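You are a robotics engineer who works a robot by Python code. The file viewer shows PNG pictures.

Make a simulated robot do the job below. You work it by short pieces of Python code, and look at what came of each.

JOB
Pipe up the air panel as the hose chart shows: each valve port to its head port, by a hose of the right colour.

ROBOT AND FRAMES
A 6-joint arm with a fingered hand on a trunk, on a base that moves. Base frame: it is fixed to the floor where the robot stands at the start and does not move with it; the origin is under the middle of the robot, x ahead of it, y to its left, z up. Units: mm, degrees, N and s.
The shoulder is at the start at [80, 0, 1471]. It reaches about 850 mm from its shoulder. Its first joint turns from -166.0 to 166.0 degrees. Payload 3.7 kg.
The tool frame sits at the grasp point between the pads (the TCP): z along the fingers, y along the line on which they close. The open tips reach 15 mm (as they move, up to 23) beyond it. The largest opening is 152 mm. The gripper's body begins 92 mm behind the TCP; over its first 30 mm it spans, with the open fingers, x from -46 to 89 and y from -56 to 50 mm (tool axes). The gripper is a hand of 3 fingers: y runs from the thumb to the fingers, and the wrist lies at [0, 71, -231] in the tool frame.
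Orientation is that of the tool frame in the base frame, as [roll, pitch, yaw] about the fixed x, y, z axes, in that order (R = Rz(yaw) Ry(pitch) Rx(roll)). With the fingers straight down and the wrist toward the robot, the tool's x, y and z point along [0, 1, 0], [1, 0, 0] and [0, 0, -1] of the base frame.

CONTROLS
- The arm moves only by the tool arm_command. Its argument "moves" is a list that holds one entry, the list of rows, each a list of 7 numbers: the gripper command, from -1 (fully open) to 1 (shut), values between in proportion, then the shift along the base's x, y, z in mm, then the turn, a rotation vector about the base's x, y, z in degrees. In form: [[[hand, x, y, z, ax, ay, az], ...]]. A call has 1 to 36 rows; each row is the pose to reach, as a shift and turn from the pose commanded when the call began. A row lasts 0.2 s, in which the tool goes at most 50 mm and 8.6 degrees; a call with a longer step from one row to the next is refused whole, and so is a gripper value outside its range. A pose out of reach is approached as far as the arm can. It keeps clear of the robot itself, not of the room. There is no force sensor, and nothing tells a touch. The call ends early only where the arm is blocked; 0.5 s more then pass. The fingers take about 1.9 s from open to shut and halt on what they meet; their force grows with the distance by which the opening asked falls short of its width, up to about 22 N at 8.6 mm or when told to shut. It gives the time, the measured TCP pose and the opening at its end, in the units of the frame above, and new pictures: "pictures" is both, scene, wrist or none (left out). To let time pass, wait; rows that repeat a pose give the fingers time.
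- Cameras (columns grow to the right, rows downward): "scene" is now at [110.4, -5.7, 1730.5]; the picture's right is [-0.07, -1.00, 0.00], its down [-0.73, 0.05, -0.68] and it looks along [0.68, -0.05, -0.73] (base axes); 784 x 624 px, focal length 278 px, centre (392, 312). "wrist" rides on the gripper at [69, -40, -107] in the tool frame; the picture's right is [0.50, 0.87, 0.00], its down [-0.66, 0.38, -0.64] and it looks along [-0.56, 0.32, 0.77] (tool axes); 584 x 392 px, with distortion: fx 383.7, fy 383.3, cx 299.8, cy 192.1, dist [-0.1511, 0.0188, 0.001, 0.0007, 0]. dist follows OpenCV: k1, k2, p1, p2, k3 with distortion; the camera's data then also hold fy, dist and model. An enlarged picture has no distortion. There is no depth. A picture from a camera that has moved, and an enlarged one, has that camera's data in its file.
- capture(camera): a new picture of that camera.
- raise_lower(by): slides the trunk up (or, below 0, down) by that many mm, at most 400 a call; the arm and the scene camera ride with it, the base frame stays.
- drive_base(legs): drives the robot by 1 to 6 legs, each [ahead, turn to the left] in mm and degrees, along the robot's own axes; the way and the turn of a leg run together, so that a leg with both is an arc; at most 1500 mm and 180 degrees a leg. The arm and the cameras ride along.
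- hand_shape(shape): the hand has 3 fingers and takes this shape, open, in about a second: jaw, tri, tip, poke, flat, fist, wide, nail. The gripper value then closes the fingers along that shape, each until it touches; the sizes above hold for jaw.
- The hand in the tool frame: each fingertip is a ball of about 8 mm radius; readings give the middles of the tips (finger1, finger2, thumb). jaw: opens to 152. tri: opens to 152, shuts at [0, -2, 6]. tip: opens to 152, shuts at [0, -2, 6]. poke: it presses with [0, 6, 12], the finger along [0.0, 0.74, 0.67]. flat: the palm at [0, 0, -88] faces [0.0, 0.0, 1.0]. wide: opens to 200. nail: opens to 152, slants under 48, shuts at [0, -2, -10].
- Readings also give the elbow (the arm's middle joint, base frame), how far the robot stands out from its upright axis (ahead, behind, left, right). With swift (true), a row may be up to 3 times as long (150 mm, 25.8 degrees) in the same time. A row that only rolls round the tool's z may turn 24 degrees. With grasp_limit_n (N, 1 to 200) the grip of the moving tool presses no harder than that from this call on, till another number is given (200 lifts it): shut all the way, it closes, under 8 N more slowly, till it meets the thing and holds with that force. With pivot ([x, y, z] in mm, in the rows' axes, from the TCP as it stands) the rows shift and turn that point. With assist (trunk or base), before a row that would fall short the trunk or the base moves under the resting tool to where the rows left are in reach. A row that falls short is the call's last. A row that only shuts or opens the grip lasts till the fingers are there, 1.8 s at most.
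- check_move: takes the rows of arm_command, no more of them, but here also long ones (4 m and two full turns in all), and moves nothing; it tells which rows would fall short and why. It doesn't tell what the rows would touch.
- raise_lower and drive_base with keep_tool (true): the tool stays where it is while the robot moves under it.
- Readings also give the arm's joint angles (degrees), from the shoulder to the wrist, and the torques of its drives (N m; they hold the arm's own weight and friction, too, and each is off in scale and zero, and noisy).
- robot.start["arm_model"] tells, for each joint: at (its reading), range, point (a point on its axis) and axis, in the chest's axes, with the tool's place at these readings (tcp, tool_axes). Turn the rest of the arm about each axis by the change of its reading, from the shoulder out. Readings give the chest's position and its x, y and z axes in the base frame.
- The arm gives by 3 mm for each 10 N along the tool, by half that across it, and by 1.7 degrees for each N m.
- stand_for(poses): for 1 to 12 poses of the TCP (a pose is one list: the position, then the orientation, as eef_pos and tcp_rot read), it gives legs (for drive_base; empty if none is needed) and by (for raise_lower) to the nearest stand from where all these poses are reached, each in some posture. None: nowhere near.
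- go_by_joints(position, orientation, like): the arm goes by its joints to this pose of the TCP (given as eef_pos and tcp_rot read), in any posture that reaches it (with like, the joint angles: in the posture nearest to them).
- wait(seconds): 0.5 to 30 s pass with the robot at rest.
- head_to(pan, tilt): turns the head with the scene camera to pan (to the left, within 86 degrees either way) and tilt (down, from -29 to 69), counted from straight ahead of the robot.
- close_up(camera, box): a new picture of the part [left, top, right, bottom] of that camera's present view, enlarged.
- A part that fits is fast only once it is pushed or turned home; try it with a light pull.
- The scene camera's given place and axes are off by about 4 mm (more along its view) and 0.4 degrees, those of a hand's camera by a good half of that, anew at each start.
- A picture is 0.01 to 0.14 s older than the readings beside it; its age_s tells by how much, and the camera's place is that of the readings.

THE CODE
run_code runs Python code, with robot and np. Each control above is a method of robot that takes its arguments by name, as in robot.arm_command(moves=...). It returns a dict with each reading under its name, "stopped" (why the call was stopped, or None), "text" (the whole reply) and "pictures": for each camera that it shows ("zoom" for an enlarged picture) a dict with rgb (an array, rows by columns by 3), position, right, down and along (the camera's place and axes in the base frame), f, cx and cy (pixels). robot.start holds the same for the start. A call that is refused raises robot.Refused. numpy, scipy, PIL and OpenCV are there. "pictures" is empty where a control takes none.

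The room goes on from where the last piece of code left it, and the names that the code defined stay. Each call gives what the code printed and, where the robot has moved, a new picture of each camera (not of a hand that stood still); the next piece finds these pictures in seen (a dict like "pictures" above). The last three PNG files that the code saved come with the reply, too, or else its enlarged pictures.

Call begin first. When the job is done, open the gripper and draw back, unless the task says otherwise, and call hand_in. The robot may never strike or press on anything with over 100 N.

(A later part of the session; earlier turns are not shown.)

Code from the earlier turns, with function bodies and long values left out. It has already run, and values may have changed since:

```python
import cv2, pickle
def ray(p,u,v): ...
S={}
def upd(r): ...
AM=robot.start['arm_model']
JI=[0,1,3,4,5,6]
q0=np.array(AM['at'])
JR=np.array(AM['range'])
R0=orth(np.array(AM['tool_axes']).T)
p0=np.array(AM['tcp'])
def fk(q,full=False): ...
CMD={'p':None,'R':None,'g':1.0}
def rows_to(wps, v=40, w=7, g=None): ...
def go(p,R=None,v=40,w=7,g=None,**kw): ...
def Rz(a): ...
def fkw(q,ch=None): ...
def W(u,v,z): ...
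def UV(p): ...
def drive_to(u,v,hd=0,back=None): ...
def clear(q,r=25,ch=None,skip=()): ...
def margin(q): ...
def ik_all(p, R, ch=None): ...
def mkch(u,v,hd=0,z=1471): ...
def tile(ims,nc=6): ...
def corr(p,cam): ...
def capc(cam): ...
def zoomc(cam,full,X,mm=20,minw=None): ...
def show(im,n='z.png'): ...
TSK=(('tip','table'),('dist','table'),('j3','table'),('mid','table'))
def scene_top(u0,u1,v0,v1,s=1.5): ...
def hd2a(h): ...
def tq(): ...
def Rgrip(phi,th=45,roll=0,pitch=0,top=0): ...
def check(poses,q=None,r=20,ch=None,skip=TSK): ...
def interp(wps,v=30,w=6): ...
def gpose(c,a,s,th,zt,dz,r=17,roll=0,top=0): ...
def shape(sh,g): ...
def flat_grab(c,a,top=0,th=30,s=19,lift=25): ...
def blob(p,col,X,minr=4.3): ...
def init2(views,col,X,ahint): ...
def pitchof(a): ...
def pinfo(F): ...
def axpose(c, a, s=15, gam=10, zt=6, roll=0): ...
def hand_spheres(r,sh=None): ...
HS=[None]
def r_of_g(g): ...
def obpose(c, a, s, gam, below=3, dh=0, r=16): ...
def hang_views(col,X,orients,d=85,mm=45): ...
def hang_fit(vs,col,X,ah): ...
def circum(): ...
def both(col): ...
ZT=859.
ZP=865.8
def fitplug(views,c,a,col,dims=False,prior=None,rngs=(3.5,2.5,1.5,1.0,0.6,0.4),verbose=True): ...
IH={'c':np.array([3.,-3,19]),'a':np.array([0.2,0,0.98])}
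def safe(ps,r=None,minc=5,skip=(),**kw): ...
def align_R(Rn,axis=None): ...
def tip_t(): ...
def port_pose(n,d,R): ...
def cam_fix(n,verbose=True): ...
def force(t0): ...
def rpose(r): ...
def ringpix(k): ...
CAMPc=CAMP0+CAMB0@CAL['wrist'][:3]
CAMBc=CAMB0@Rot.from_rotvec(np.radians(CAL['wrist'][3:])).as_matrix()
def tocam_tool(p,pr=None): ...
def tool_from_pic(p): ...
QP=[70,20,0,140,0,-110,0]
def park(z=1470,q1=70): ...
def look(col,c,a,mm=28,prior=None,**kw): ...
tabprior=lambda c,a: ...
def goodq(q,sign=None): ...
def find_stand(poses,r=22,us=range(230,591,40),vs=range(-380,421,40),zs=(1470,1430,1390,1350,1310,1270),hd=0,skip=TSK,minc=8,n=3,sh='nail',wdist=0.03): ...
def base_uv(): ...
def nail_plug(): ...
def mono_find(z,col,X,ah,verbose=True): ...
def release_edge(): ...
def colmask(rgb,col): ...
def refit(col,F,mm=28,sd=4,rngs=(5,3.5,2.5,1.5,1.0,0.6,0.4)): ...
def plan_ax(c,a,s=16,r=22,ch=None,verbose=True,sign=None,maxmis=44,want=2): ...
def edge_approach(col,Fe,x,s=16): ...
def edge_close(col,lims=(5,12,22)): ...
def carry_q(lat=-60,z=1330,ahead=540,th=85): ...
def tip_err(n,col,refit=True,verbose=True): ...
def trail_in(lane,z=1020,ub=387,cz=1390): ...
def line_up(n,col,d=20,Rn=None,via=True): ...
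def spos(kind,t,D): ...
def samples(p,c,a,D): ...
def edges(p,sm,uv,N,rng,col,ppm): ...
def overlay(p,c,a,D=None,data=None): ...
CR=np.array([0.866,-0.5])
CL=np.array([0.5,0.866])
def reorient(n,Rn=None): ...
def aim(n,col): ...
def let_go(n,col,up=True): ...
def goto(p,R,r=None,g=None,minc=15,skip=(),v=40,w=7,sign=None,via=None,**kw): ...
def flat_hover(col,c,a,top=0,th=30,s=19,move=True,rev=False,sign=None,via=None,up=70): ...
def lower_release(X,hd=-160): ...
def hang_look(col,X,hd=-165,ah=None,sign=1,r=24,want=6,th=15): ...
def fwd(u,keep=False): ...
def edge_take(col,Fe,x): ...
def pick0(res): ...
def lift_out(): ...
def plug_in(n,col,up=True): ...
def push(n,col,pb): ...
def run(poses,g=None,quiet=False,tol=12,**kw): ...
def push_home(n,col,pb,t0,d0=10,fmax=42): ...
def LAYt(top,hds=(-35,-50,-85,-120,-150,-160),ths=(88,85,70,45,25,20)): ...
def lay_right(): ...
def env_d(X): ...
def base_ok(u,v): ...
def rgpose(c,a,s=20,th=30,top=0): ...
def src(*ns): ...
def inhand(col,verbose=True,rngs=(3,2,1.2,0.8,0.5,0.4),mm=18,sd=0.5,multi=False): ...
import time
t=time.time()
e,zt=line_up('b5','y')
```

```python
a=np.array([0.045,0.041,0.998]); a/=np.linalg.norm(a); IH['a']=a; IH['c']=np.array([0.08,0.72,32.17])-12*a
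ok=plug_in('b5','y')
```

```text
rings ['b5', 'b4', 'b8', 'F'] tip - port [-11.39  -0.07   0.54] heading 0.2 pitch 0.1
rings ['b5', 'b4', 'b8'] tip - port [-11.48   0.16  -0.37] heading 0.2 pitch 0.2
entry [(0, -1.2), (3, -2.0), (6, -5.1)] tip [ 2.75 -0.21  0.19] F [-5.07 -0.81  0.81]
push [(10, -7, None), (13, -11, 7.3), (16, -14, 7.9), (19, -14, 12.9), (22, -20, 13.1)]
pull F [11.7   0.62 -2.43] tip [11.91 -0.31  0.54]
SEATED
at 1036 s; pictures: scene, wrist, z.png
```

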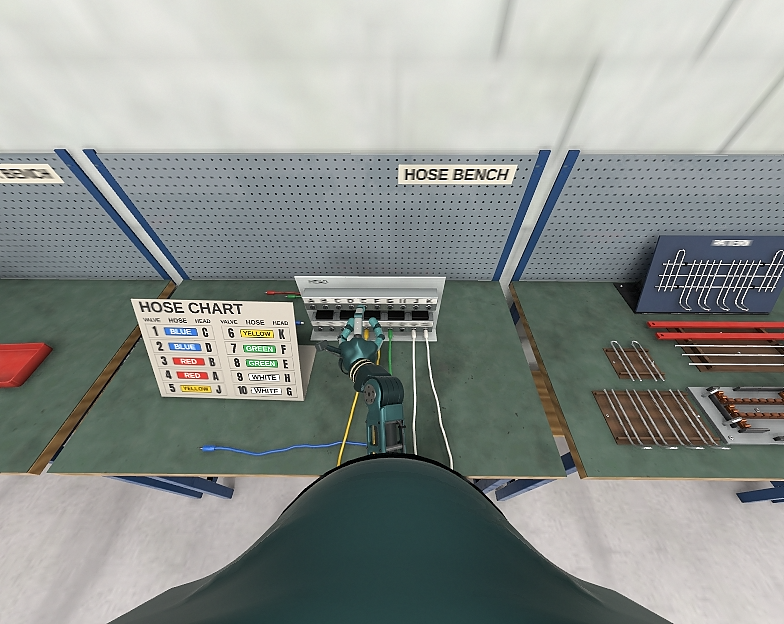

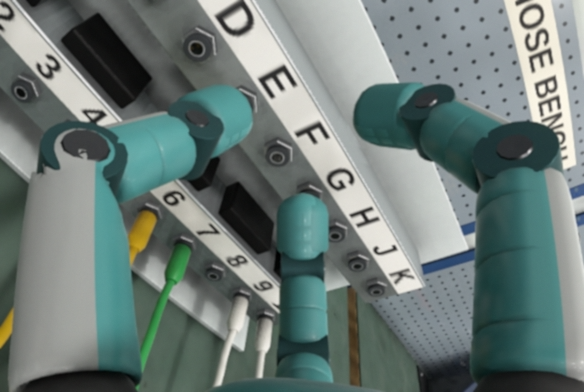

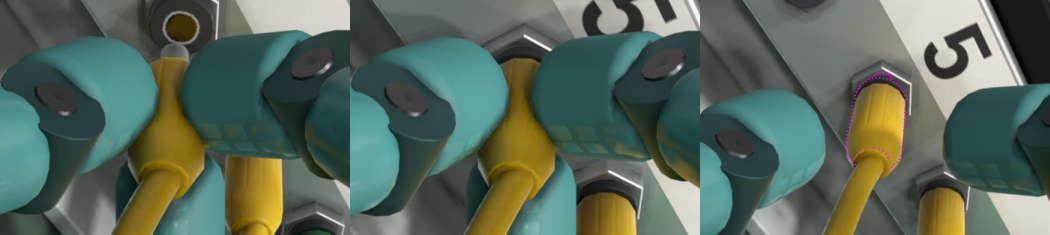

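```python
park(); print(JR, JI, q0, QP); print(robot.start['arm_model']); print(S['joint angles'])
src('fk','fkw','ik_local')
show(scene_top(540,1340,-560,760,0.7))
```

```text
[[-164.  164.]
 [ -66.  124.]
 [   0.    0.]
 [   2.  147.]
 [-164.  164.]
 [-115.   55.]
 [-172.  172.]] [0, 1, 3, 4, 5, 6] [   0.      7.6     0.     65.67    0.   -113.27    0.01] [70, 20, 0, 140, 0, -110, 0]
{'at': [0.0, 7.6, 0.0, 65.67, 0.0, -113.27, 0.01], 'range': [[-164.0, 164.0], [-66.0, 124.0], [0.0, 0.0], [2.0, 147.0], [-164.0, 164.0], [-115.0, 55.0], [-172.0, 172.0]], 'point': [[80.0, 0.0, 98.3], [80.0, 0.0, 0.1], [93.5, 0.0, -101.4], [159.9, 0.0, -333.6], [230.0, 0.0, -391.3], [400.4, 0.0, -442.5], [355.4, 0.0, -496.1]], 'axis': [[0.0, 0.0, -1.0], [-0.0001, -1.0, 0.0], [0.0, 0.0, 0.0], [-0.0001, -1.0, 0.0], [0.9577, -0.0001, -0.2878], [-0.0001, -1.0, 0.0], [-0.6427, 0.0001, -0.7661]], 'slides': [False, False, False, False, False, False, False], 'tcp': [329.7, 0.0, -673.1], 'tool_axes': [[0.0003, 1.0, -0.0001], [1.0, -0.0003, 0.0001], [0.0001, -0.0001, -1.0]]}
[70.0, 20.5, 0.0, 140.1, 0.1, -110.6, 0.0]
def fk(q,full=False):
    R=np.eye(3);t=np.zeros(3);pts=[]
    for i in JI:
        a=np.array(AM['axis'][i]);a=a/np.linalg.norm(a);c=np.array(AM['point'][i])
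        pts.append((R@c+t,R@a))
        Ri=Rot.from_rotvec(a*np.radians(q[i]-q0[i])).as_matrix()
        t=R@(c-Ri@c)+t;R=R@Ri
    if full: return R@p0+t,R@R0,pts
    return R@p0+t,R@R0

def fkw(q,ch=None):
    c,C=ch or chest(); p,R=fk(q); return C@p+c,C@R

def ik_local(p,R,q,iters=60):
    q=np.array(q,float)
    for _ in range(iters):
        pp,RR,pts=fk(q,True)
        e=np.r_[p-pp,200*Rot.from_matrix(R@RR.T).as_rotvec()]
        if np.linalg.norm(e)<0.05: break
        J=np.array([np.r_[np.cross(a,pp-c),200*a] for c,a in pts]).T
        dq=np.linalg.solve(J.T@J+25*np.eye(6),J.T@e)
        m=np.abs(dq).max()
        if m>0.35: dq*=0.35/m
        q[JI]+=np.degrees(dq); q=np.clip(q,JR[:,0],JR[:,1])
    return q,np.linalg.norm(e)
at 1043 s; pictures: scene, wrist, z.png
```

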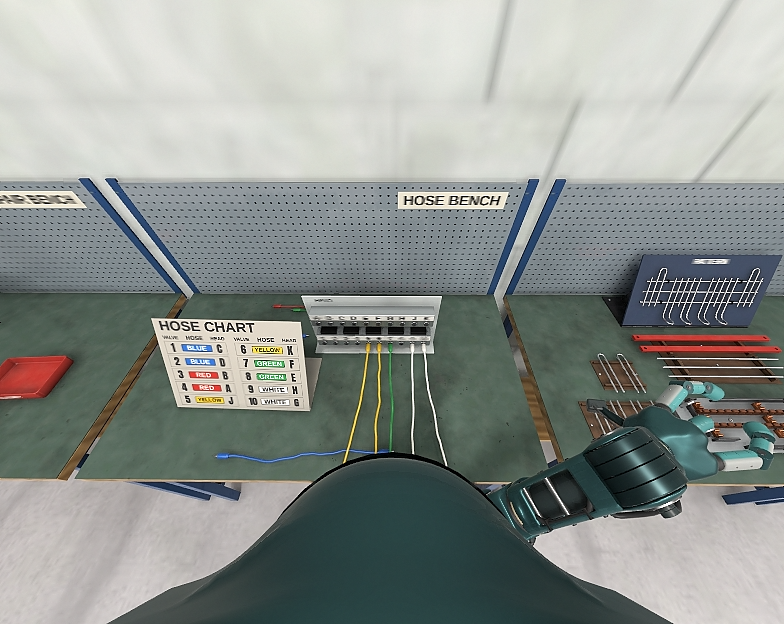

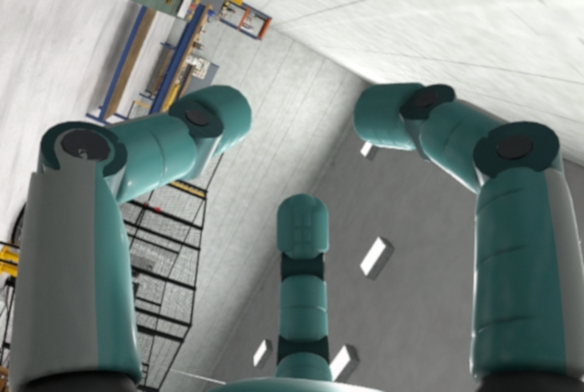

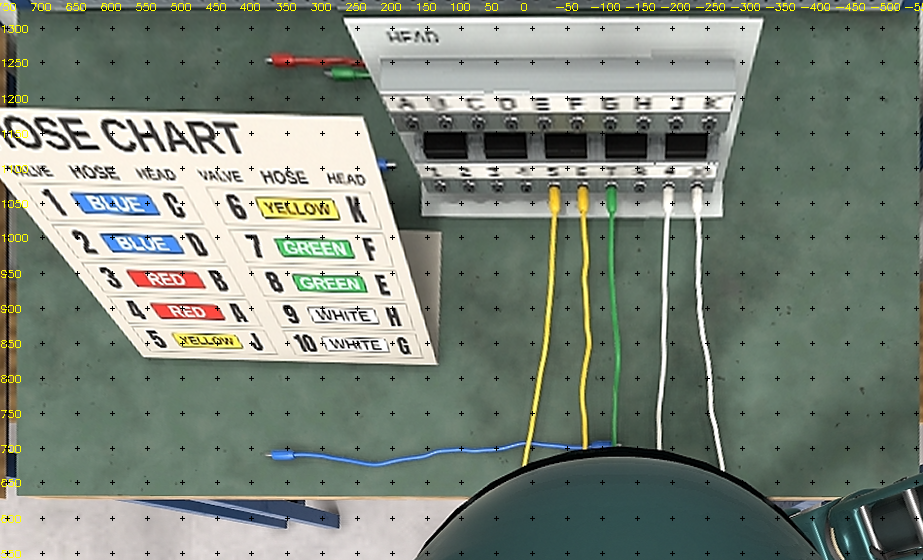

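```python
HID={'g2R':(W(1231,-202,ZP),hd2a(-90)),'g2L':(W(1232,283,ZP),hd2a(90)),'rAR':(W(1254,-117,ZP),hd2a(-90)),'rAL':(W(1252,368,ZP),hd2a(90)),
     'rBR':(W(1282,-293,ZP),hd2a(-90)),'rBL':(W(1283,197,ZP),hd2a(90)),'b2R':(W(1104,205,ZP),hd2a(-90)),'b2L':(W(1104,690,ZP),hd2a(90))}
def base_ok(u,v): return u<=600 and min(np.hypot(u-668,v+520),np.hypot(u-676,v-690))>=365
def search(p,R,r=22,n=3,us=(600,560,520),vs=range(-160,341,40),hds=range(-60,61,15),zs=(1470,1440,1410,1380,1350,1300,1250,1200),sh='nail'):
    HS[0]=sh; out=[]
    wloc=R0.T@(np.array(AM['point'][5])-p0); w=p+R@wloc
    for u in us:
      for v in vs:
        if not base_ok(u,v): continue
        for hd in hds:
          for z in zs:
            ch=mkch(u,v,hd,z); d=np.linalg.norm(w-ch[0]-ch[1]@[80,0,0])
            if d>604 or d<540: continue
            for q in ik_all(p,R,ch):
                if margin(q)<2: continue
                c=clear(q,r,ch,TSK); out.append((min(c[0],20)+min(margin(q),8)+min(604-d,12)/2,(u,v,hd,z),np.round(q[JI]).astype(int).tolist(),c,round(d)))
    HS[0]=None; out.sort(key=lambda x:-x[0]); return out[:n]
t=time.time()
for k in('g2R','rAR','rBR','b2R'):
    c,a=HID[k]
    for rev in(False,True):
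        for top in(0,1,2):
            p,R=rgpose(c,a,20,30,top) if rev else gpose(c,a,19,30,-10,3,top=top)
            o=search(p,R,n=1,us=(600,),vs=range(-160,341,50))
            if o: print(k,'rev' if rev else 'fwd',top,round(o[0][0],1),o[0][1:])
    print(time.time()-t)
```

```text
g2R fwd 0 -33.4 ((600, 140, 0, 1300), [27, 51, 39, 11, -58, 111], (-47.4, 'fore', 'plate'), 592)
g2R fwd 2 -23.6 ((600, 40, 0, 1200), [6, 52, 48, -69, -88, -102], (-37.6, 'fore', 'plate'), 580)
g2R rev 1 -37.4 ((600, -160, -60, 1200), [-56, 49, 67, 8, -82, -143], (-51.4, 'fore', 'topman'), 544)
2.1099138259887695
rAR fwd 0 -19.9 ((600, 40, -15, 1350), [-10, 43, 46, -4, -55, 137], (-33.9, 'fore', 'plate'), 583)
rAR fwd 2 -45.4 ((600, 90, 0, 1200), [2, 60, 32, -70, -88, -92], (-55.7, 'fore', 'topman'), 599)
rAR rev 1 -19.9 ((600, -160, 15, 1350), [19, 42, 47, 10, -56, -148], (-33.9, 'fore', 'plate'), 582)
4.341854810714722
rBR fwd 0 -34.8 ((600, -110, 0, 1300), [10, 51, 41, -1, -57, 131], (-48.8, 'fore', 'plate'), 590)
rBR rev 1 -5.5 ((600, -160, -30, 1200), [-14, 59, 45, 15, -73, -157], (-19.5, 'j2', 'peg'), 585)
4.852114915847778
b2R fwd 0 -1.4 ((600, 40, -15, 1470), [128, -63, 30, -73, 26, 64], (-6.1, 'fore', 'chart'), 601)
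b2R fwd 1 -8.5 ((600, 290, 0, 1440), [-1, 42, 27, -6, -103, 40], (-16.9, 'fore', 'chart'), 603)
b2R fwd 2 22.5 ((600, 290, 30, 1440), [-158, -60, 30, 107, -77, -31], (14.8, 'fore', 'chart'), 601)
b2R rev 0 -31.9 ((600, 290, 0, 1410), [17, 46, 26, -4, -106, -56], (-40.0, 'fore', 'plate'), 604)
b2R rev 1 -24.0 ((600, -160, -60, 1300), [-103, 51, 40, -20, -62, -93], (-38.0, 'flange', 'plate'), 591)
b2R rev 2 -40.2 ((600, -110, -60, 1200), [-86, 43, 66, 61, -74, 118], (-54.2, 'fore', 'topman'), 546)
9.327447891235352
at 1043 s; pictures: none, as the robot has not moved
```

```python
WLOC=R0.T@(np.array(AM['point'][5])-p0)
def search(p,R,r=22,n=3,us=(600,),vs=range(-160,341,40),hds=(-45,-30,-15,0,15,30,45),zs=(1470,1440,1410,1380,1350,1300,1250,1200,1150),sh='nail',dmin=500,flip=None):
    HS[0]=sh; out=[]; w=p+R@WLOC; wv=UV(w)
    X,rad,nm=hand_spheres(r); D=env_d(X@R.T+p); hc=min((np.where([(n_,k) in TSK for n_ in nm],1e9,d-rad)).min() for k,d in D.items())
    if hc<0: HS[0]=None; return []
    for u in us:
      for v in vs:
        if not base_ok(u,v) or abs(v-wv[1])>330: continue
        for hd in hds:
          for z in zs:
            ch=mkch(u,v,hd,z); d=np.linalg.norm(w-ch[0]-ch[1]@[80,0,0])
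            if d>604 or d<dmin: continue
            for q in ik_all(p,R,ch):
                if margin(q)<2 or (flip is not None and (q[1]<-20)!=flip): continue
                c=clear(q,r,ch,TSK); out.append((round(min(c[0],25)+min(margin(q),8)+min(604-d,16)/2,1),(u,v,hd,z),np.round(q[JI]).astype(int).tolist(),c,round(d)))
    HS[0]=None; out.sort(key=lambda x:-x[0]); return out[:n]
t=time.time()
for k,hs,vs in(('rBR',(0,20,40,60,75),(-160,)),('g2R',(20,40,60,75,90),(-160,)),('rAR',(45,60,75,90,105),(-160,))):
    c,a=HID[k]; X=c-a*15
    for th in(30,50,70):
        for h in hs:
            best=[]
            for top in(0,1,2):
                p,R=gpose(X,hd2a(h),0,th,-10,3,top=top); best+=[o+(top,) for o in search(p,R,n=1,vs=vs,hds=(-60,-45,-30,-15),flip=False,zs=(1400,1350,1300,1250,1200,1150,1100))]
            if best: print(k,'th',th,'h',h,max(best))
print(time.time()-t)
```

```text
rBR th 30 h 40 (-22.1, (600, -160, -15, 1350), [-4, 43, 45, -19, -59, -96], (-38.1, 'fore', 'plate'), 584, 1)
rBR th 30 h 60 (-13.7, (600, -160, -60, 1250), [-52, 53, 46, -7, -65, -118], (-29.7, 'fore', 'plate'), 583, 1)
rBR th 50 h 0 (15.0, (600, -160, -60, 1300), [-48, 41, 52, 40, -78, 29], (-1.0, 'fore', 'plate'), 573, 0)
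rBR th 50 h 20 (20.4, (600, -160, -60, 1300), [-45, 31, 53, -82, 36, -100], (4.4, 'j2', 'table'), 572, 2)
rBR th 50 h 40 (20.4, (600, -160, -60, 1200), [-39, 41, 56, 86, -61, 98], (4.4, 'j2', 'table'), 567, 2)
g2R th 30 h 20 (-25.6, (600, -160, -15, 1350), [-5, 42, 48, 33, -101, 24], (-41.6, 'fore', 'plate'), 580, 0)
g2R th 30 h 40 (np.float64(-45.0), (600, -160, -30, 1300), [-22, 52, 38, 29, -110, 8], (-55.0, 'fore', 'plate'), 593, 0)
g2R th 30 h 60 (4.5, (600, -160, -60, 1300), [-49, 43, 45, 70, -71, 94], (-11.5, 'fore', 'plate'), 585, 2)
g2R th 30 h 75 (11.1, (600, -160, -60, 1200), [-48, 54, 44, 70, -90, 98], (-4.9, 'fore', 'plate'), 586, 2)
g2R th 30 h 90 (np.float64(0.7), (600, -160, -45, 1100), [-32, 67, 37, 73, -107, 99], (-12.2, 'fore', 'plate'), 594, 2)
g2R th 50 h 75 (19.1, (600, -160, -60, 1100), [-43, 54, 50, 90, -92, 105], (3.1, 'j2', 'foot'), 577, 2)
rAR th 30 h 45 (-27.0, (600, -160, -45, 1100), [-57, 54, 78, -25, -106, -97], (-43.0, 'fore', 'botman'), 515, 1)
rAR th 30 h 60 (-25.7, (600, -160, -60, 1100), [-70, 58, 71, -16, -97, -107], (-41.7, 'fore', 'plate'), 534, 1)
rAR th 30 h 75 (-28.1, (600, -160, -60, 1100), [-68, 59, 68, -7, -93, -120], (-44.1, 'fore', 'plate'), 541, 1)
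rAR th 30 h 90 (np.float64(-18.4), (600, -160, -30, 1350), [-33, 45, 42, 6, -53, -140], (-34.0, 'fore', 'plate'), 589, 1)
rAR th 30 h 105 (-24.4, (600, -160, -30, 1150), [-31, 55, 65, 14, -88, -151], (-40.4, 'fore', 'plate'), 549, 1)
rAR th 50 h 45 (-34.6, (600, -160, -45, 1200), [-42, 49, 57, 45, -111, 12], (-46.3, 'fore', 'topman'), 564, 0)
rAR th 50 h 60 (np.float64(-57.7), (600, -160, -15, 1250), [-7, 57, 30, 37, -109, -17], (-65.0, 'fore', 'topman'), 601, 0)
1.9956679344177246
at 1043 s; pictures: none, as the robot has not moved
```

```python
t=time.time()
for k in('g2L','rAL','rBL','b2L'):
    c,a=HID[k]; X=c-a*15
    for th in(15,30,45):
        for h in(-90,-60,-30,0,30,60,90):
            for flip in(False,True):
                best=[]
                for top in(0,1,2):
                    p,R=gpose(X,hd2a(h),0,th,-10,3,top=top); best+=[o+(top,) for o in search(p,R,n=1,vs=range(60,341,55),hds=(-45,-30,-20,0,20,30,45),flip=flip,zs=(1470,1455,1440,1425,1410,1395,1380),dmin=560)]
                if best and max(best)[3][0]>0: print(k,'th',th,'h',h,'FLIP' if flip else '',max(best))
    print(time.time()-t)
```

```text
g2L th 15 h -30 FLIP (np.float64(30.1), (600, 280, -20, 1455), [151, -61, 26, -110, 33, 139], (27.7, 'j2', 'table'), 604, 2)
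g2L th 15 h 0 FLIP (np.float64(32.0), (600, 280, -20, 1470), [158, -62, 34, 4, -27, -2], (25.3, 'j2', 'peg'), 597, 2)
g2L th 15 h 30 FLIP (np.float64(12.3), (600, 225, 20, 1455), [-155, -63, 31, 118, 33, -145], (7.4, 'fore', 'plate'), 601, 2)
g2L th 30 h -60 FLIP (np.float64(19.0), (600, 225, 30, 1455), [-154, -63, 25, 65, 9, -128], (15.8, 'cam', 'peg'), 604, 0)
g2L th 30 h -30 FLIP (np.float64(28.2), (600, 280, 30, 1440), [-154, -64, 42, 42, -52, -15], (18.6, 'j2', 'table'), 589, 2)
g2L th 30 h 0 FLIP (26.5, (600, 280, -20, 1455), [158, -64, 48, 3, -55, -1], (16.1, 'fore', 'chart'), 580, 2)
g2L th 30 h 60 FLIP (np.float64(20.5), (600, 170, 30, 1455), [-153, -63, 26, -70, 13, 138], (17.4, 'cam', 'gusL'), 603, 1)
g2L th 45 h -60 FLIP (np.float64(14.3), (600, 280, -20, 1455), [148, -61, 28, -132, 10, 68], (8.1, 'j2', 'table'), 602, 0)
g2L th 45 h -30 FLIP (np.float64(18.2), (600, 280, -20, 1470), [157, -63, 42, 130, 22, 133], (8.1, 'j2', 'table'), 589, 0)
g2L th 45 h 0 FLIP (np.float64(16.3), (600, 280, -20, 1470), [150, -58, 27, -70, 40, -157], (8.1, 'j2', 'table'), 603, 1)
g2L th 45 h 30 FLIP (np.float64(18.3), (600, 225, 20, 1470), [-161, -64, 42, -124, 24, -135], (8.1, 'j2', 'table'), 588, 1)
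20.018681287765503
rAL th 15 h 0 FLIP (np.float64(8.5), (600, 225, 30, 1440), [-161, -63, 26, -153, 19, 160], (5.2, 'j2', 'peg'), 604, 2)
rAL th 15 h 90  (np.float64(9.0), (600, 280, 0, 1410), [-7, 47, 26, -16, -41, -130], (0.9, 'fore', 'chart'), 604, 1)
rAL th 30 h -30 FLIP (np.float64(18.2), (600, 280, 45, 1410), [-147, -64, 31, -122, 48, 150], (14.3, 'fore', 'chart'), 600, 2)
rAL th 30 h 0 FLIP (np.float64(25.7), (600, 280, -20, 1440), [146, -63, 40, 17, -48, -7], (16.6, 'fore', 'chart'), 591, 2)
rAL th 30 h 30 FLIP (np.float64(26.4), (600, 280, -20, 1440), [158, -61, 33, -37, -46, 18], (18.6, 'j2', 'table'), 599, 2)
rAL th 45 h -30 FLIP (np.float64(14.3), (600, 280, -20, 1455), [146, -60, 27, 118, 12, 156], (8.1, 'j2', 'table'), 603, 0)
rAL th 45 h 0 FLIP (np.float64(14.3), (600, 280, 20, 1455), [-158, -60, 27, 73, 36, 162], (8.1, 'j2', 'table'), 603, 0)
rAL th 45 h 30 FLIP (np.float64(14.5), (600, 280, 30, 1455), [-153, -63, 34, -105, 22, -153], (8.1, 'j2', 'table'), 597, 1)
rAL th 45 h 60 FLIP (np.float64(12.3), (600, 280, -20, 1440), [157, -63, 30, 18, -7, 58], (8.1, 'j2', 'table'), 601, 1)
28.329829216003418
rBL th 45 h -30 FLIP (np.float64(12.0), (600, 225, 30, 1380), [-152, -64, 37, 37, -63, -16], (5.2, 'fore', 'chart'), 595, 2)
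31.402937650680542
b2L th 30 h 90 FLIP (np.float64(3.8), (600, 280, 45, 1395), [-156, -64, 25, -86, -61, 41], (1.5, 'fore', 'chart'), 604, 2)
33.896047592163086
at 1043 s; pictures: none, as the robot has not moved
```

```python
best=[]
for r4 in(-90,90):
  for q6 in range(-170,171,10):
    q=np.array([70,75,0,26,r4,-110,q6],float); p,R,pts=fk(q,True)
    cp=p+R@CAMPc; B=R@CAMBc; el=pts[2][0]; f0=pts[3][0]
    d=B.T@(f0-cp); 
    if d[2]>0: best.append((round(np.degrees(np.arccos(d[2]/np.linalg.norm(d)))),r4,q6,np.round(384*d[:2]/d[2]+[300,192]).tolist(),round(np.linalg.norm(d)),np.round(UV(fkw(q)[0])).tolist()))
best.sort(); 
for b in best[:14]: print(b)
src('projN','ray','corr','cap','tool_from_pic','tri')
```

```text
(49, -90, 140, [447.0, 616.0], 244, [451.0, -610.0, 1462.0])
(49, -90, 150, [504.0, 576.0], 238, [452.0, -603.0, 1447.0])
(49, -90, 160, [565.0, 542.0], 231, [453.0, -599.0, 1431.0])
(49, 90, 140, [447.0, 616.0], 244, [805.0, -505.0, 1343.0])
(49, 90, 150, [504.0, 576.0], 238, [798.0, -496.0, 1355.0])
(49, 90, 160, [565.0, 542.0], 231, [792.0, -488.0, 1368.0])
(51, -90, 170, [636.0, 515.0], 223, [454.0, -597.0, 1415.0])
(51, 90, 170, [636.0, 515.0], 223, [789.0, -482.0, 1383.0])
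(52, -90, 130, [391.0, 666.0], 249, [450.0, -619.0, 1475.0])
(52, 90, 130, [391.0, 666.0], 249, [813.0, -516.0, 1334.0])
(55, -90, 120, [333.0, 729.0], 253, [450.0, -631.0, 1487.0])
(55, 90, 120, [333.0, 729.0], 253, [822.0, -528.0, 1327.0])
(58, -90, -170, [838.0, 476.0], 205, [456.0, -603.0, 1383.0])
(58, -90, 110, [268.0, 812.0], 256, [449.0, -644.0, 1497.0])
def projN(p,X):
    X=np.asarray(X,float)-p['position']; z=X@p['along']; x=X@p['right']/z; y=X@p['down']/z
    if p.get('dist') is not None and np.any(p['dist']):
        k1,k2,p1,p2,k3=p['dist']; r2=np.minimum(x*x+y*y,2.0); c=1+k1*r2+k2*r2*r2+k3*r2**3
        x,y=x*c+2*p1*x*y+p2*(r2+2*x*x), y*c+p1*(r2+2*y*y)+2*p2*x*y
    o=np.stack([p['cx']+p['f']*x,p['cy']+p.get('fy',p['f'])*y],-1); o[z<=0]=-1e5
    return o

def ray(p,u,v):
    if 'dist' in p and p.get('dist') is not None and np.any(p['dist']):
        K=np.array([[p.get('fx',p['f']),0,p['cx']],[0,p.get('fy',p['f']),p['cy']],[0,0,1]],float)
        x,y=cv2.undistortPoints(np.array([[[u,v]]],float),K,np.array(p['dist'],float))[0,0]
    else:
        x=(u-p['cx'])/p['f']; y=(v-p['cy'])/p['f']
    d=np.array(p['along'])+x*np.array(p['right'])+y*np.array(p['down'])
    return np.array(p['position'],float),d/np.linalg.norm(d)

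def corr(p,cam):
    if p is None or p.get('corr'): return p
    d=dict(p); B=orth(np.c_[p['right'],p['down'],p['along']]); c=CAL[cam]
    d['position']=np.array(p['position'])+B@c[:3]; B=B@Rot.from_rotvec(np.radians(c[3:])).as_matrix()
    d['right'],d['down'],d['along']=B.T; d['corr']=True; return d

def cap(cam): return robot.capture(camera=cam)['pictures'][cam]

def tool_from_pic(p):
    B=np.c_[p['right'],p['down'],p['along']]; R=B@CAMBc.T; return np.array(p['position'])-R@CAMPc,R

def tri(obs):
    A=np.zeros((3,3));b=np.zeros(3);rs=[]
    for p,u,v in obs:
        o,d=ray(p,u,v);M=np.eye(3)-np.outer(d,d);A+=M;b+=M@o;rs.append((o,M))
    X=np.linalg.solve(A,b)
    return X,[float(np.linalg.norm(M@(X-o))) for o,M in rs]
at 1043 s; pictures: none, as the robot has not moved
```

```python
def base_ok(u,v): return u<=612 and min(np.hypot(u-668,v+520),np.hypot(u-676,v-690))>=324
def search2(p,R,bases,hds,zs,r=22,n=1,sh='nail',dmax=604,hcmin=0):
    HS[0]=sh; out=[]; w=p+R@WLOC
    X,rad,nm=hand_spheres(r); D=env_d(X@R.T+p); hc=min((np.where([(n_,k) in TSK for n_ in nm],1e9,d-rad)).min() for k,d in D.items())
    if hc<hcmin: HS[0]=None; return []
    for u,v in bases:
        for hd in hds:
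          for z in zs:
            ch=mkch(u,v,hd,z); d=np.linalg.norm(w-ch[0]-ch[1]@[80,0,0])
            if d>dmax: continue
            for q in ik_all(p,R,ch):
                if margin(q)<3 or q[1]<-16: continue
                c=clear(q,r,ch,TSK); out.append((float(round(min(c[0],25)+min(margin(q),8)+min(604-d,16)/2,1)),(u,v,hd,z),np.round(q[JI]).astype(int).tolist(),c,round(d)))
    HS[0]=None; out.sort(key=lambda x:-x[0]); return out[:n]
BR=[(610,-200),(560,-214),(500,-243),(450,-280)]; BL=[(610,372),(550,391),(500,418),(450,458)]
t=time.time()
for k,hs,B,hds in(('rBR',(30,45,60,75,90),BR,(-75,-60,-45,-30,-15)),('g2R',(60,75,90),BR,(-75,-60,-45,-30,-15)),('rAR',(75,90,105),BR,(-75,-60,-45,-30,-15)),('b2L',(-90,-60,-30,0,30,60,90),BL,(15,30,45,60,75))):
    c,a=HID[k]; X=c-a*15
    for th in(30,45):
        for h in hs:
            best=[]
            for top in(0,1,2):
                p,R=gpose(X,hd2a(h),0,th,-10,3,top=top); best+=[o+(top,) for o in search2(p,R,B,hds,(1450,1400,1350,1300,1250,1200,1150,1100))]
            if best and max(best)[3][0]>-15: print(k,'th',th,'h',h,max(best))
print(time.time()-t)
```

```text
rBR th 45 h 30 (23.5, (610, -200, -60, 1200), [-47, 57, 44, 41, -107, 13], (7.5, 'j3', 'peg'), 586, 0)
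rBR th 45 h 45 (16.5, (610, -200, -75, 1200), [-59, 45, 52, 80, -62, 101], (0.5, 'cam', 'peg'), 573, 2)
rBR th 45 h 60 (24.1, (610, -200, -75, 1250), [-67, 48, 51, 6, -60, -116], (8.1, 'j2', 'table'), 575, 1)
g2R th 30 h 60 (14.8, (560, -214, -75, 1150), [-71, 58, 47, 63, -72, 114], (-1.2, 'fore', 'plate'), 582, 2)
g2R th 30 h 75 (22.4, (610, -200, -75, 1200), [-68, 54, 43, 69, -85, 100], (6.4, 'fore', 'plate'), 587, 2)
g2R th 30 h 90 (17.4, (610, -200, -60, 1100), [-52, 66, 40, 73, -103, 102], (2.9, 'fore', 'plate'), 591, 2)
g2R th 45 h 60 (18.9, (610, -200, -75, 1250), [-66, 40, 52, 84, -70, 93], (2.9, 'j2', 'foot'), 574, 2)
g2R th 45 h 75 (21.7, (610, -200, -75, 1150), [-64, 53, 46, 84, -87, 100], (5.7, 'j2', 'foot'), 583, 2)
g2R th 45 h 90 (19.0, (610, -200, -30, 1100), [-15, 58, 46, 89, -106, 103], (3.0, 'cam', 'peg'), 583, 2)
b2L th 30 h -90 (34.6, (550, 391, 75, 1100), [44, 60, 65, -22, -97, 163], (18.6, 'j2', 'table'), 549, 0)
b2L th 30 h -60 (34.6, (610, 372, 30, 1450), [-11, 29, 49, -17, -47, 160], (18.6, 'j2', 'table'), 579, 0)
b2L th 30 h -30 (34.6, (550, 391, 45, 1450), [17, 32, 44, 17, -45, 99], (18.6, 'j2', 'table'), 586, 0)
b2L th 30 h 0 (34.6, (610, 372, 15, 1450), [-33, 18, 56, 102, 46, 93], (18.6, 'j2', 'table'), 567, 2)
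b2L th 30 h 30 (34.6, (610, 372, 45, 1450), [8, 26, 55, -35, -81, -38], (18.6, 'j2', 'table'), 569, 1)
b2L th 30 h 60 (34.6, (450, 458, 45, 1300), [31, 43, 55, -19, -70, -95], (18.6, 'j2', 'table'), 568, 1)
b2L th 30 h 90 (3.3, (450, 458, 75, 1200), [68, 60, 43, 2, -68, -134], (-12.7, 'fore', 'chart'), 588, 1)
b2L th 45 h -90 (24.1, (610, 372, 75, 1100), [35, 56, 67, -38, -104, 160], (8.1, 'j2', 'table'), 543, 0)
b2L th 45 h -60 (24.1, (610, 372, 15, 1350), [-35, 31, 62, -32, -68, 162], (8.1, 'j2', 'table'), 554, 0)
b2L th 45 h -30 (24.1, (610, 372, 15, 1450), [-31, 21, 58, -16, -41, 131], (8.1, 'j2', 'table'), 564, 0)
b2L th 45 h 0 (24.1, (610, 372, 15, 1400), [-35, 29, 56, -37, -98, 3], (8.1, 'j2', 'table'), 567, 1)
b2L th 45 h 30 (24.1, (610, 372, 15, 1450), [-29, 18, 62, -40, -73, -22], (8.1, 'j2', 'table'), 554, 1)
b2L th 45 h 60 (6.8, (450, 458, 75, 1300), [68, 43, 51, -6, -54, -98], (-9.2, 'fore', 'chart'), 576, 1)
22.071959733963013
at 1043 s; pictures: none, as the robot has not moved
```

```python
fwd(100)
(u0,v0),h=base_uv()
R=Rgrip(-165,15); goto(W(u0+230,v0-320,1000),R,g=-0.3,sign=1,quiet=True); upd(robot.wait(seconds=0.5)); P1=capc('wrist')
safe(rows_to([(W(u0+330,v0-160,900),Rgrip(175,20))],v=20),r=55,quiet=True); upd(robot.wait(seconds=0.5)); P2=capc('wrist')
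print(S['joint angles'],S['stands out'])
show(cv2.resize(np.hstack([P1['rgb'],P2['rgb']]),None,fx=1.5,fy=1.5))
```

```text
base uv [  99.75 -124.13] hd -0.3 stop None chest z 1468.9 out [296.0, 268.0, 304.0, 499.0]
Traceback (most recent call last):
  File "code142", line 4, in <module>
    safe(rows_to([(W(u0+330,v0-160,900),Rgrip(175,20))],v=20),r=55,quiet=True); upd(robot.wait(seconds=0.5)); P2=capc('wrist')
    ~~~~^^^^^^^^^^^^^^^^^^^^^^^^^^^^^^^^^^^^^^^^^^^^^^^^^^^^^^^^^^^^^^^^^^^^^^
  File "code61", line 4, in safe
    if ck['err']>1 or ck['clear'][0]<minc or ck['jump']>25: raise RuntimeError(str(ck))
                                                            ^^^^^^^^^^^^^^^^^^^^^^^^^^^
RuntimeError: {'q': [19, 8, 90, -32, -86, 172], 'margin': 0.0, 'err': 179.3, 'clear': (149.9, 'j2', 'table'), 'jump': 5.0}
at 1050 s; pictures: scene, wrist
```

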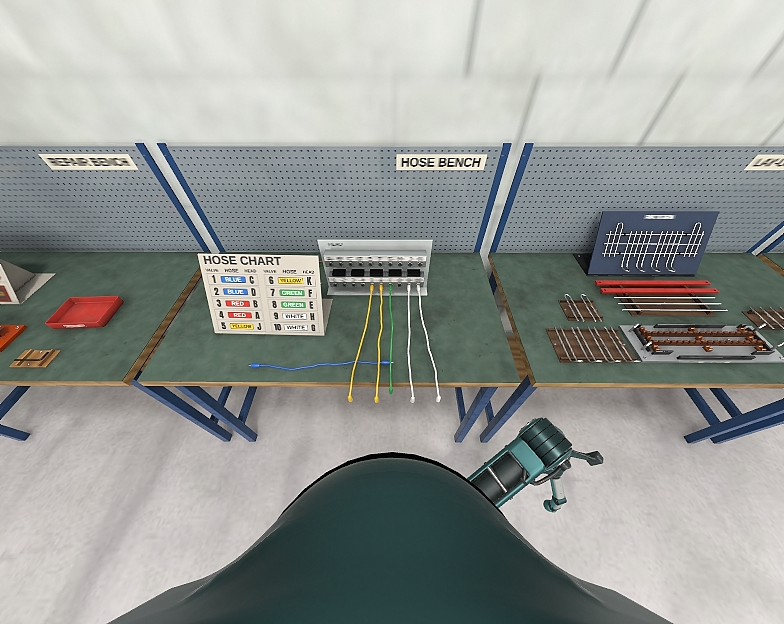

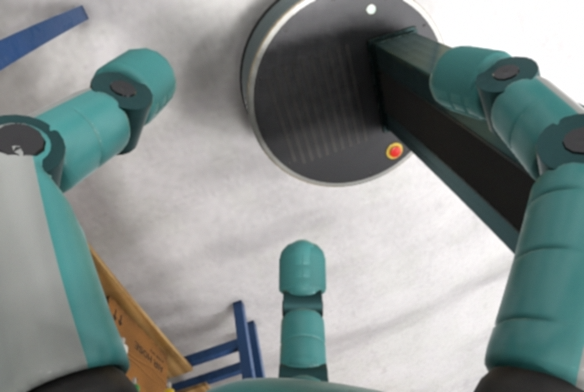

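```python
x,y,hh=S['robot x, y, heading']; Cb=Rz(hh)
def onz(p,uv,z):
    o,d=ray(p,*uv); X=o+d*(z-o[2])/d[2]; return (Cb.T@(X-[x,y,0]))[:2]
rim=[(247,90),(251,55),(268,20),(258,135),(283,168),(330,187),(375,180),(405,163),(435,30),(410,2)]
for z in(150,200,250,300,350):
    Pq=np.array([onz(P1,k,z) for k in rim]); A=np.c_[2*Pq,np.ones(len(Pq))]; s=np.linalg.lstsq(A,(Pq**2).sum(1),rcond=None)[0]
    print(z,s[:2],np.sqrt(s[2]+s[:2]@s[:2]),[np.round(onz(P1,k,z)).tolist() for k in[(368,41),(386,130),(414,27)]])
zz=zoomc('wrist',capc('wrist'),np.array([x,y,250]),330); show(zz['rgb'])
f=capc('scene'); zs=robot.close_up(camera='scene',box=[440,400,640,560])['pictures']['zoom']; show(zs['rgb'],'arm.png')
```

```text
150 [-21.2   39.67] 293.55675280467915 [[-92.0, -95.0], [-100.0, 178.0], [-226.0, -95.0]]
200 [-7.4  17.45] 278.30516614639095 [[-75.0, -110.0], [-82.0, 148.0], [-201.0, -110.0]]
250 [ 6.39 -4.76] 263.0535794881036 [[-57.0, -125.0], [-65.0, 119.0], [-177.0, -125.0]]
300 [ 20.19 -26.97] 247.80199282981582 [[-40.0, -141.0], [-47.0, 89.0], [-152.0, -140.0]]
350 [ 33.99 -49.19] 232.55040617152807 [[-22.0, -156.0], [-29.0, 60.0], [-128.0, -156.0]]
at 1050 s; pictures: z.png, arm.png
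```

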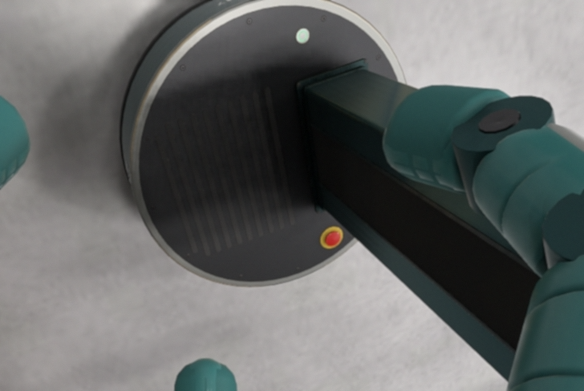

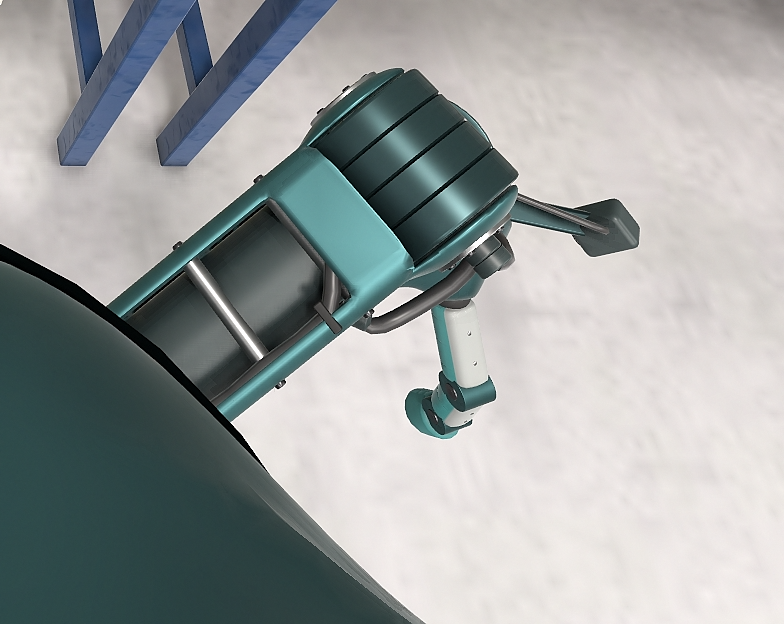

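```python
def col_off(hd): return -64*np.cos(np.radians(hd))+122*abs(np.sin(np.radians(hd)))
def stands(side,umax_col):
    out=[]
    for hd in(0,15,22,30,37,45,60):
        u=min(610,umax_col-col_off(hd)); 
        v=(-520+np.sqrt(324**2-(668-u)**2)) if side<0 else (690-np.sqrt(324**2-(676-u)**2))
        out.append((round(u),round(v),hd*side))
    return out
SR=stands(-1,582); SL=stands(1,615); print(SR); print(SL)
def search3(p,R,ST,zs,r=22,n=1,sh='nail',dmax=604,hcmin=0):
    out=[]
    for u,v,hd in ST: out+=search2(p,R,[(u,v)],[hd],zs,r,n,sh,dmax,hcmin)
    out.sort(key=lambda x:-x[0]); return out[:n]
t=time.time()
for k,hs in(('g2R',(60,70,80,90)),('rAR',(60,70,80,90)),('rBR',(20,40,60,70))):
    c,a=HID[k]; X=c-a*8
    for sh,th in(('nail',30),('nail',40),('nail',48),('tri',50),('tri',60)):
        best=[]
        for h in hs:
            for top in(0,1,2):
                p,R=gpose(X,hd2a(h),0,th,-10 if sh=='nail' else 6,3 if sh=='nail' else 10,top=top); best+=[o+(top,h) for o in search3(p,R,SR,(1350,1300,1250,1200,1160,1130,1100,1070),sh=sh,r=20)]
        best.sort(key=lambda x:-x[0])
        for b in best[:2]: print(k,sh,th,b)
print(time.time()-t)
```

```text
[(610, -201, 0), (610, -201, -15), (596, -204, -22), (576, -209, -30), (560, -215, -37), (541, -222, -45), (508, -238, -60)]
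[(610, 373, 0), (610, 373, 15), (610, 373, 22), (609, 373, 30), (593, 377, 37), (574, 382, 45), (541, 395, 60)]
g2R nail 30 (26.2, (541, -222, -45, 1100), [-38, 64, 44, 67, -84, 112], (10.2, 'cam', 'peg'), 586, 2, 70)
g2R nail 30 (21.5, (576, -209, -30, 1100), [-19, 60, 53, 72, -98, 111], (5.5, 'cam', 'peg'), 572, 2, 80)
g2R nail 40 (25.1, (610, -201, 0, 1250), [20, 39, 57, 80, -91, 96], (9.1, 'j2', 'foot'), 565, 2, 70)
g2R nail 40 (25.0, (610, -201, 0, 1200), [19, 47, 51, 81, -101, 97], (9.0, 'cam', 'peg'), 576, 2, 80)
g2R nail 48 (22.6, (610, -201, 0, 1160), [21, 48, 52, 90, -101, 100], (6.6, 'j2', 'table'), 574, 2, 80)
g2R nail 48 (20.4, (610, -201, 0, 1250), [22, 40, 49, 88, -92, 89], (4.4, 'j2', 'foot'), 578, 2, 70)
g2R tri 50 (30.5, (610, -201, 0, 1200), [23, 49, 43, 91, -103, 92], (14.5, 'cam', 'peg'), 588, 2, 80)
g2R tri 50 (28.1, (610, -201, 0, 1250), [23, 40, 52, 90, -93, 91], (12.1, 'prox', 'gusR'), 574, 2, 70)
g2R tri 60 (30.3, (610, -201, -15, 1160), [7, 49, 44, 101, -101, 95], (14.3, 'j2', 'table'), 586, 2, 80)
g2R tri 60 (25.1, (610, -201, 0, 1200), [25, 40, 54, 100, -94, 94], (9.1, 'prox', 'gusR'), 571, 2, 70)
rAR nail 30 (-19.2, (596, -204, -22, 1350), [-28, 45, 41, 4, -52, -136], (-34.3, 'fore', 'plate'), 590, 1, 90)
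rAR nail 30 (-24.0, (610, -201, -15, 1160), [-25, 44, 86, -16, -99, -108], (-40.0, 'fore', 'plate'), 491, 1, 60)
rAR nail 40 (-21.7, (576, -209, -30, 1130), [-35, 53, 70, 6, -86, -121], (-37.7, 'fore', 'plate'), 535, 1, 80)
rAR nail 40 (-22.1, (596, -204, -22, 1350), [-24, 46, 37, 18, -48, -144], (-34.6, 'fore', 'plate'), 595, 1, 90)
rAR nail 48 (-29.2, (560, -215, -37, 1130), [-39, 60, 51, 20, -75, -132], (-45.2, 'fore', 'gusR'), 575, 1, 90)
rAR nail 48 (-29.8, (610, -201, -15, 1200), [-14, 38, 81, 16, -81, -123], (-45.8, 'fore', 'sol'), 506, 1, 80)
rAR tri 50 (0.4, (541, -222, -45, 1070), [-41, 63, 42, 86, -74, 106], (-15.1, 'fore', 'plate'), 589, 2, 70)
rAR tri 50 (-28.3, (560, -215, -37, 1130), [-37, 60, 52, 23, -77, -132], (-44.3, 'fore', 'topman'), 573, 1, 90)
rAR tri 60 (9.7, (541, -222, -45, 1070), [-40, 60, 39, 98, -74, 97], (-4.1, 'fore', 'plate'), 592, 2, 70)
rAR tri 60 (-30.9, (576, -209, -30, 1200), [-25, 58, 35, 47, -109, -14], (-40.3, 'fore', 'plate'), 597, 0, 60)
rBR nail 30 (-3.1, (560, -215, -37, 1200), [-32, 58, 46, -8, -71, -116], (-19.1, 'fore', 'plate'), 584, 1, 60)
rBR nail 30 (-18.6, (560, -215, -37, 1200), [-35, 56, 51, -20, -79, -94], (-34.6, 'fore', 'plate'), 576, 1, 40)
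rBR nail 40 (25.3, (541, -222, -45, 1130), [-38, 64, 45, 0, -72, -115], (9.3, 'j2', 'peg'), 585, 1, 60)
rBR nail 40 (19.3, (610, -201, -15, 1300), [2, 47, 44, 37, -99, 14], (3.3, 'j3', 'peg'), 586, 0, 20)
rBR nail 48 (22.6, (610, -201, 0, 1300), [21, 43, 49, 41, -97, 8], (6.6, 'j2', 'table'), 579, 0, 20)
rBR nail 48 (22.6, (610, -201, 0, 1350), [21, 25, 53, -80, 42, -105], (6.6, 'j2', 'table'), 572, 2, 20)
rBR tri 50 (39.0, (610, -201, 0, 1300), [28, 34, 51, 92, -68, 85], (23.0, 'tip', 'peg'), 576, 2, 40)
rBR tri 50 (35.8, (610, -201, 0, 1350), [22, 41, 46, 42, -93, 2], (19.8, 'tip', 'peg'), 584, 0, 20)
rBR tri 60 (30.3, (610, -201, 0, 1350), [25, 36, 48, 49, -88, -7], (14.3, 'j2', 'table'), 581, 0, 20)
rBR tri 60 (30.3, (610, -201, 0, 1350), [24, 23, 51, 118, -51, 59], (14.3, 'j2', 'table'), 576, 2, 20)
12.659849643707275
at 1050 s; pictures: none, as the robot has not moved
```

```python
f=capc('scene'); zs=corr(robot.close_up(camera='scene',box=[420,365,540,460])['pictures']['zoom'],'scene'); show(zs['rgb'],'leg.png'); ZL=zs
zs2=corr(robot.close_up(camera='scene',box=[150,365,270,460])['pictures']['zoom'],'scene'); show(zs2['rgb'],'leg2.png')
```

```text
at 1050 s; pictures: leg.png, leg2.png
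```

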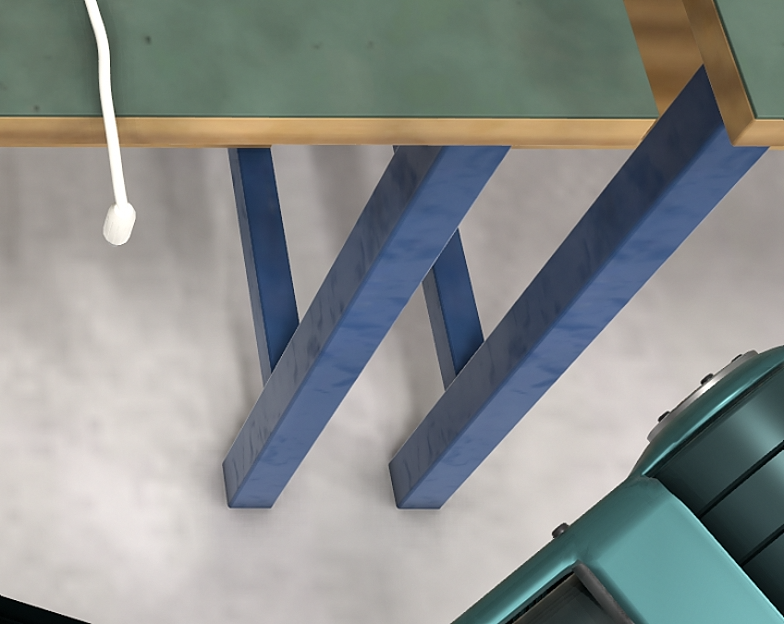

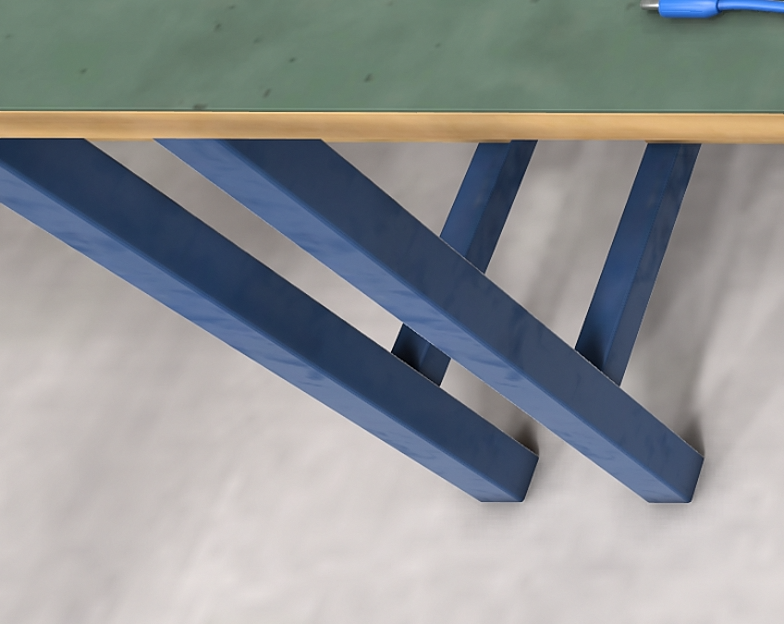

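```python
def onzW(p,uv,z):
    o,d=ray(p,*uv); return UV(o+d*(z-o[2])/d[2])
print([np.round(onzW(zs,k,0)[:2]).tolist() for k in[(228,508),(271,507),(222,463)]])
print([np.round(onzW(zs2,k,0)[:2]).tolist() for k in[(692,502),(648,502),(704,458)]])
print('edge',onzW(zs,(400,118),ZT),onzW(zs2,(400,110),ZT))
```

```text
[[671.0, -489.0], [672.0, -528.0], [709.0, -489.0]]
[[673.0, 671.0], [673.0, 711.0], [710.0, 672.0]]
edge [ 628.93 -424.01  859.  ] [631.28 487.32 859.  ]
at 1050 s; pictures: none, as the robot has not moved
```

```python
go(CMD['p']+[0,0,200],CMD['R'],v=30,g=0.3,quiet=True); park(q1=50)
drive_to(180,-200,0,back=False); fwd(480); print(base_uv())
```

```text
!! stopped None 70.05909526853412 0.6186410147271951
t: 1051.8
eef_pos: [246.9, -495.5, 1130.0]
tcp_rot: [172.8, -12.8, -144.2]
grip_width: 51.5
shape: tri
fingertips: [[28.3, 17.1, 5.9], [-29.0, 16.8, 6.4], [0.0, -35.3, 6.5]]
joint angles: [57.7, 17.6, 0.0, 132.4, -3.2, -115.3, 160.0]
joint torques: [-0.7, 9.89, 0.21, 3.84, -0.1, 0.3, -0.03]
elbow: [206.6, -281.0, 1153.5]
out of reach, approached as far as the arm can: row 5 (row 5: joint 5 at its end (1 is at the shoulder); short by 11.0 mm and 0.0 degrees)
joints allow a turn about the tool's z of: [20.0, 0.0]
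trunk travel left (down, up): [-829.0, 11.0]
robot x, y, heading: [75.7, -140.1, -10.7]
stands out: [311.0, 268.0, 304.0, 417.0]
chest position: [76.3, -141.2, 1469.7]
chest axes: [[0.9833, -0.1819, 0.0001], [0.1819, 0.9833, 0.0001], [-0.0001, -0.0001, 1.0]]
head pan, tilt: [-0.1, 50.0]
Traceback (most recent call last):
  File "code147", line 1, in <module>
    go(CMD['p']+[0,0,200],CMD['R'],v=30,g=0.3,quiet=True); park(q1=50)
    ~~^^^^^^^^^^^^^^^^^^^^^^^^^^^^^^^^^^^^^^^^^^^^^^^^^^^
  File "code7", line 37, in go
    def go(p,R=None,v=40,w=7,g=None,**kw): return run(rows_to([(p,R)],v,w),g,**kw)
                                                  ~~~^^^^^^^^^^^^^^^^^^^^^^^^^^^^^
  File "code107", line 15, in run
    print('!! stopped',r['stopped'],ep,er); print(r['text']); sync(); raise RuntimeError('move ended short')
                                                                      ^^^^^^^^^^^^^^^^^^^^^^^^^^^^^^^^^^^^^^
RuntimeError: move ended short
at 1052 s; pictures: scene, wrist
```

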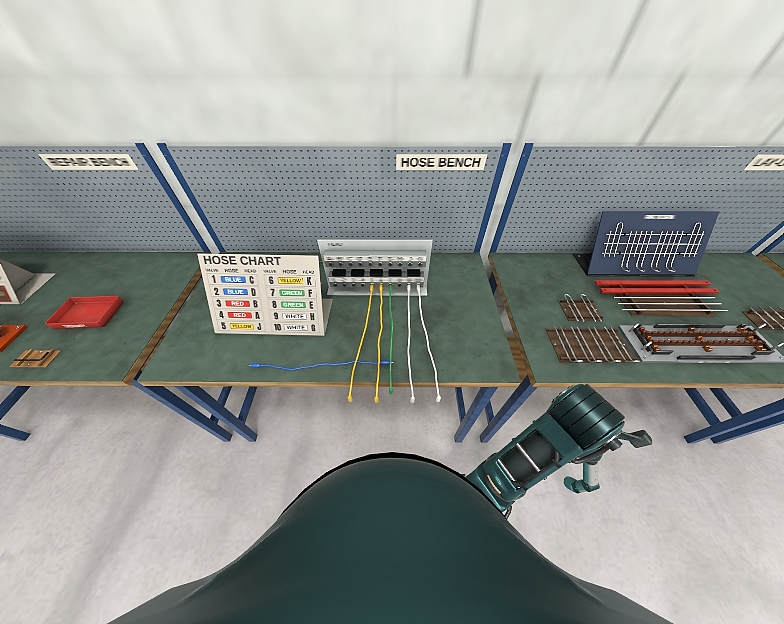

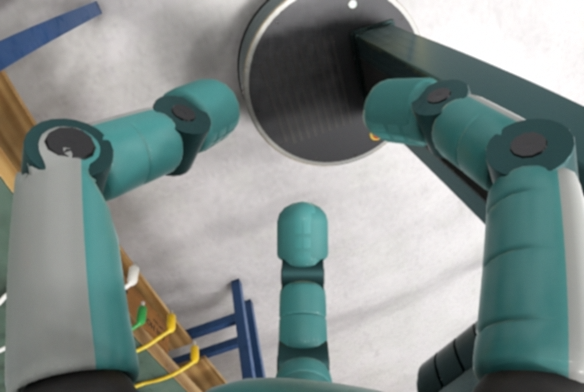

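```python
park(q1=50)
drive_to(180,-200,0,back=False); fwd(480); print(base_uv())
```

```text
[[0, -43.0907775558577], [110.4369555961281, 0], [0, 43.39077755585771]]
base uv [ 181.56 -195.44] hd -0.3 stop None chest z 1468.5 out [448.0, 268.0, 304.0, 427.0]
base uv [ 475.23 -200.1 ] hd -0.2 stop None chest z 1469.7 out [449.0, 268.0, 304.0, 426.0]
(array([ 475.23, -200.1 ]), -0.19999999999998863)
at 1065 s; pictures: scene, wrist
```

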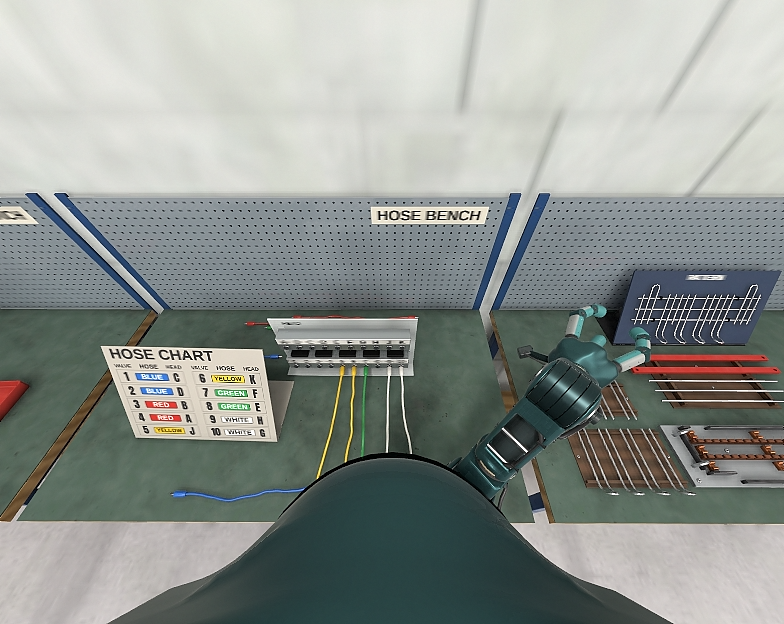

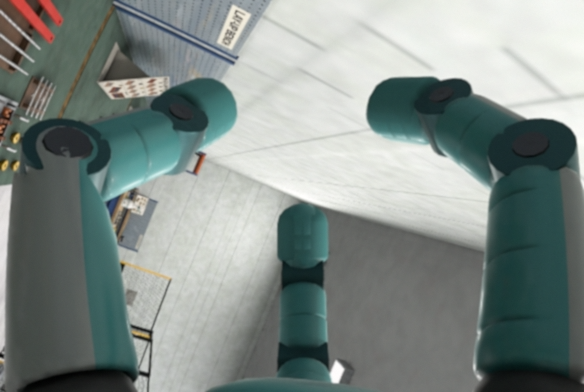

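```python
fwd(598); show(scene_top(1050,1340,-560,450,1.0))
```

```text
base uv [ 604.2  -200.93] hd -0.1 stop None chest z 1468.1 out [447.0, 268.0, 304.0, 426.0]
at 1067 s; pictures: scene, wrist, z.png
```

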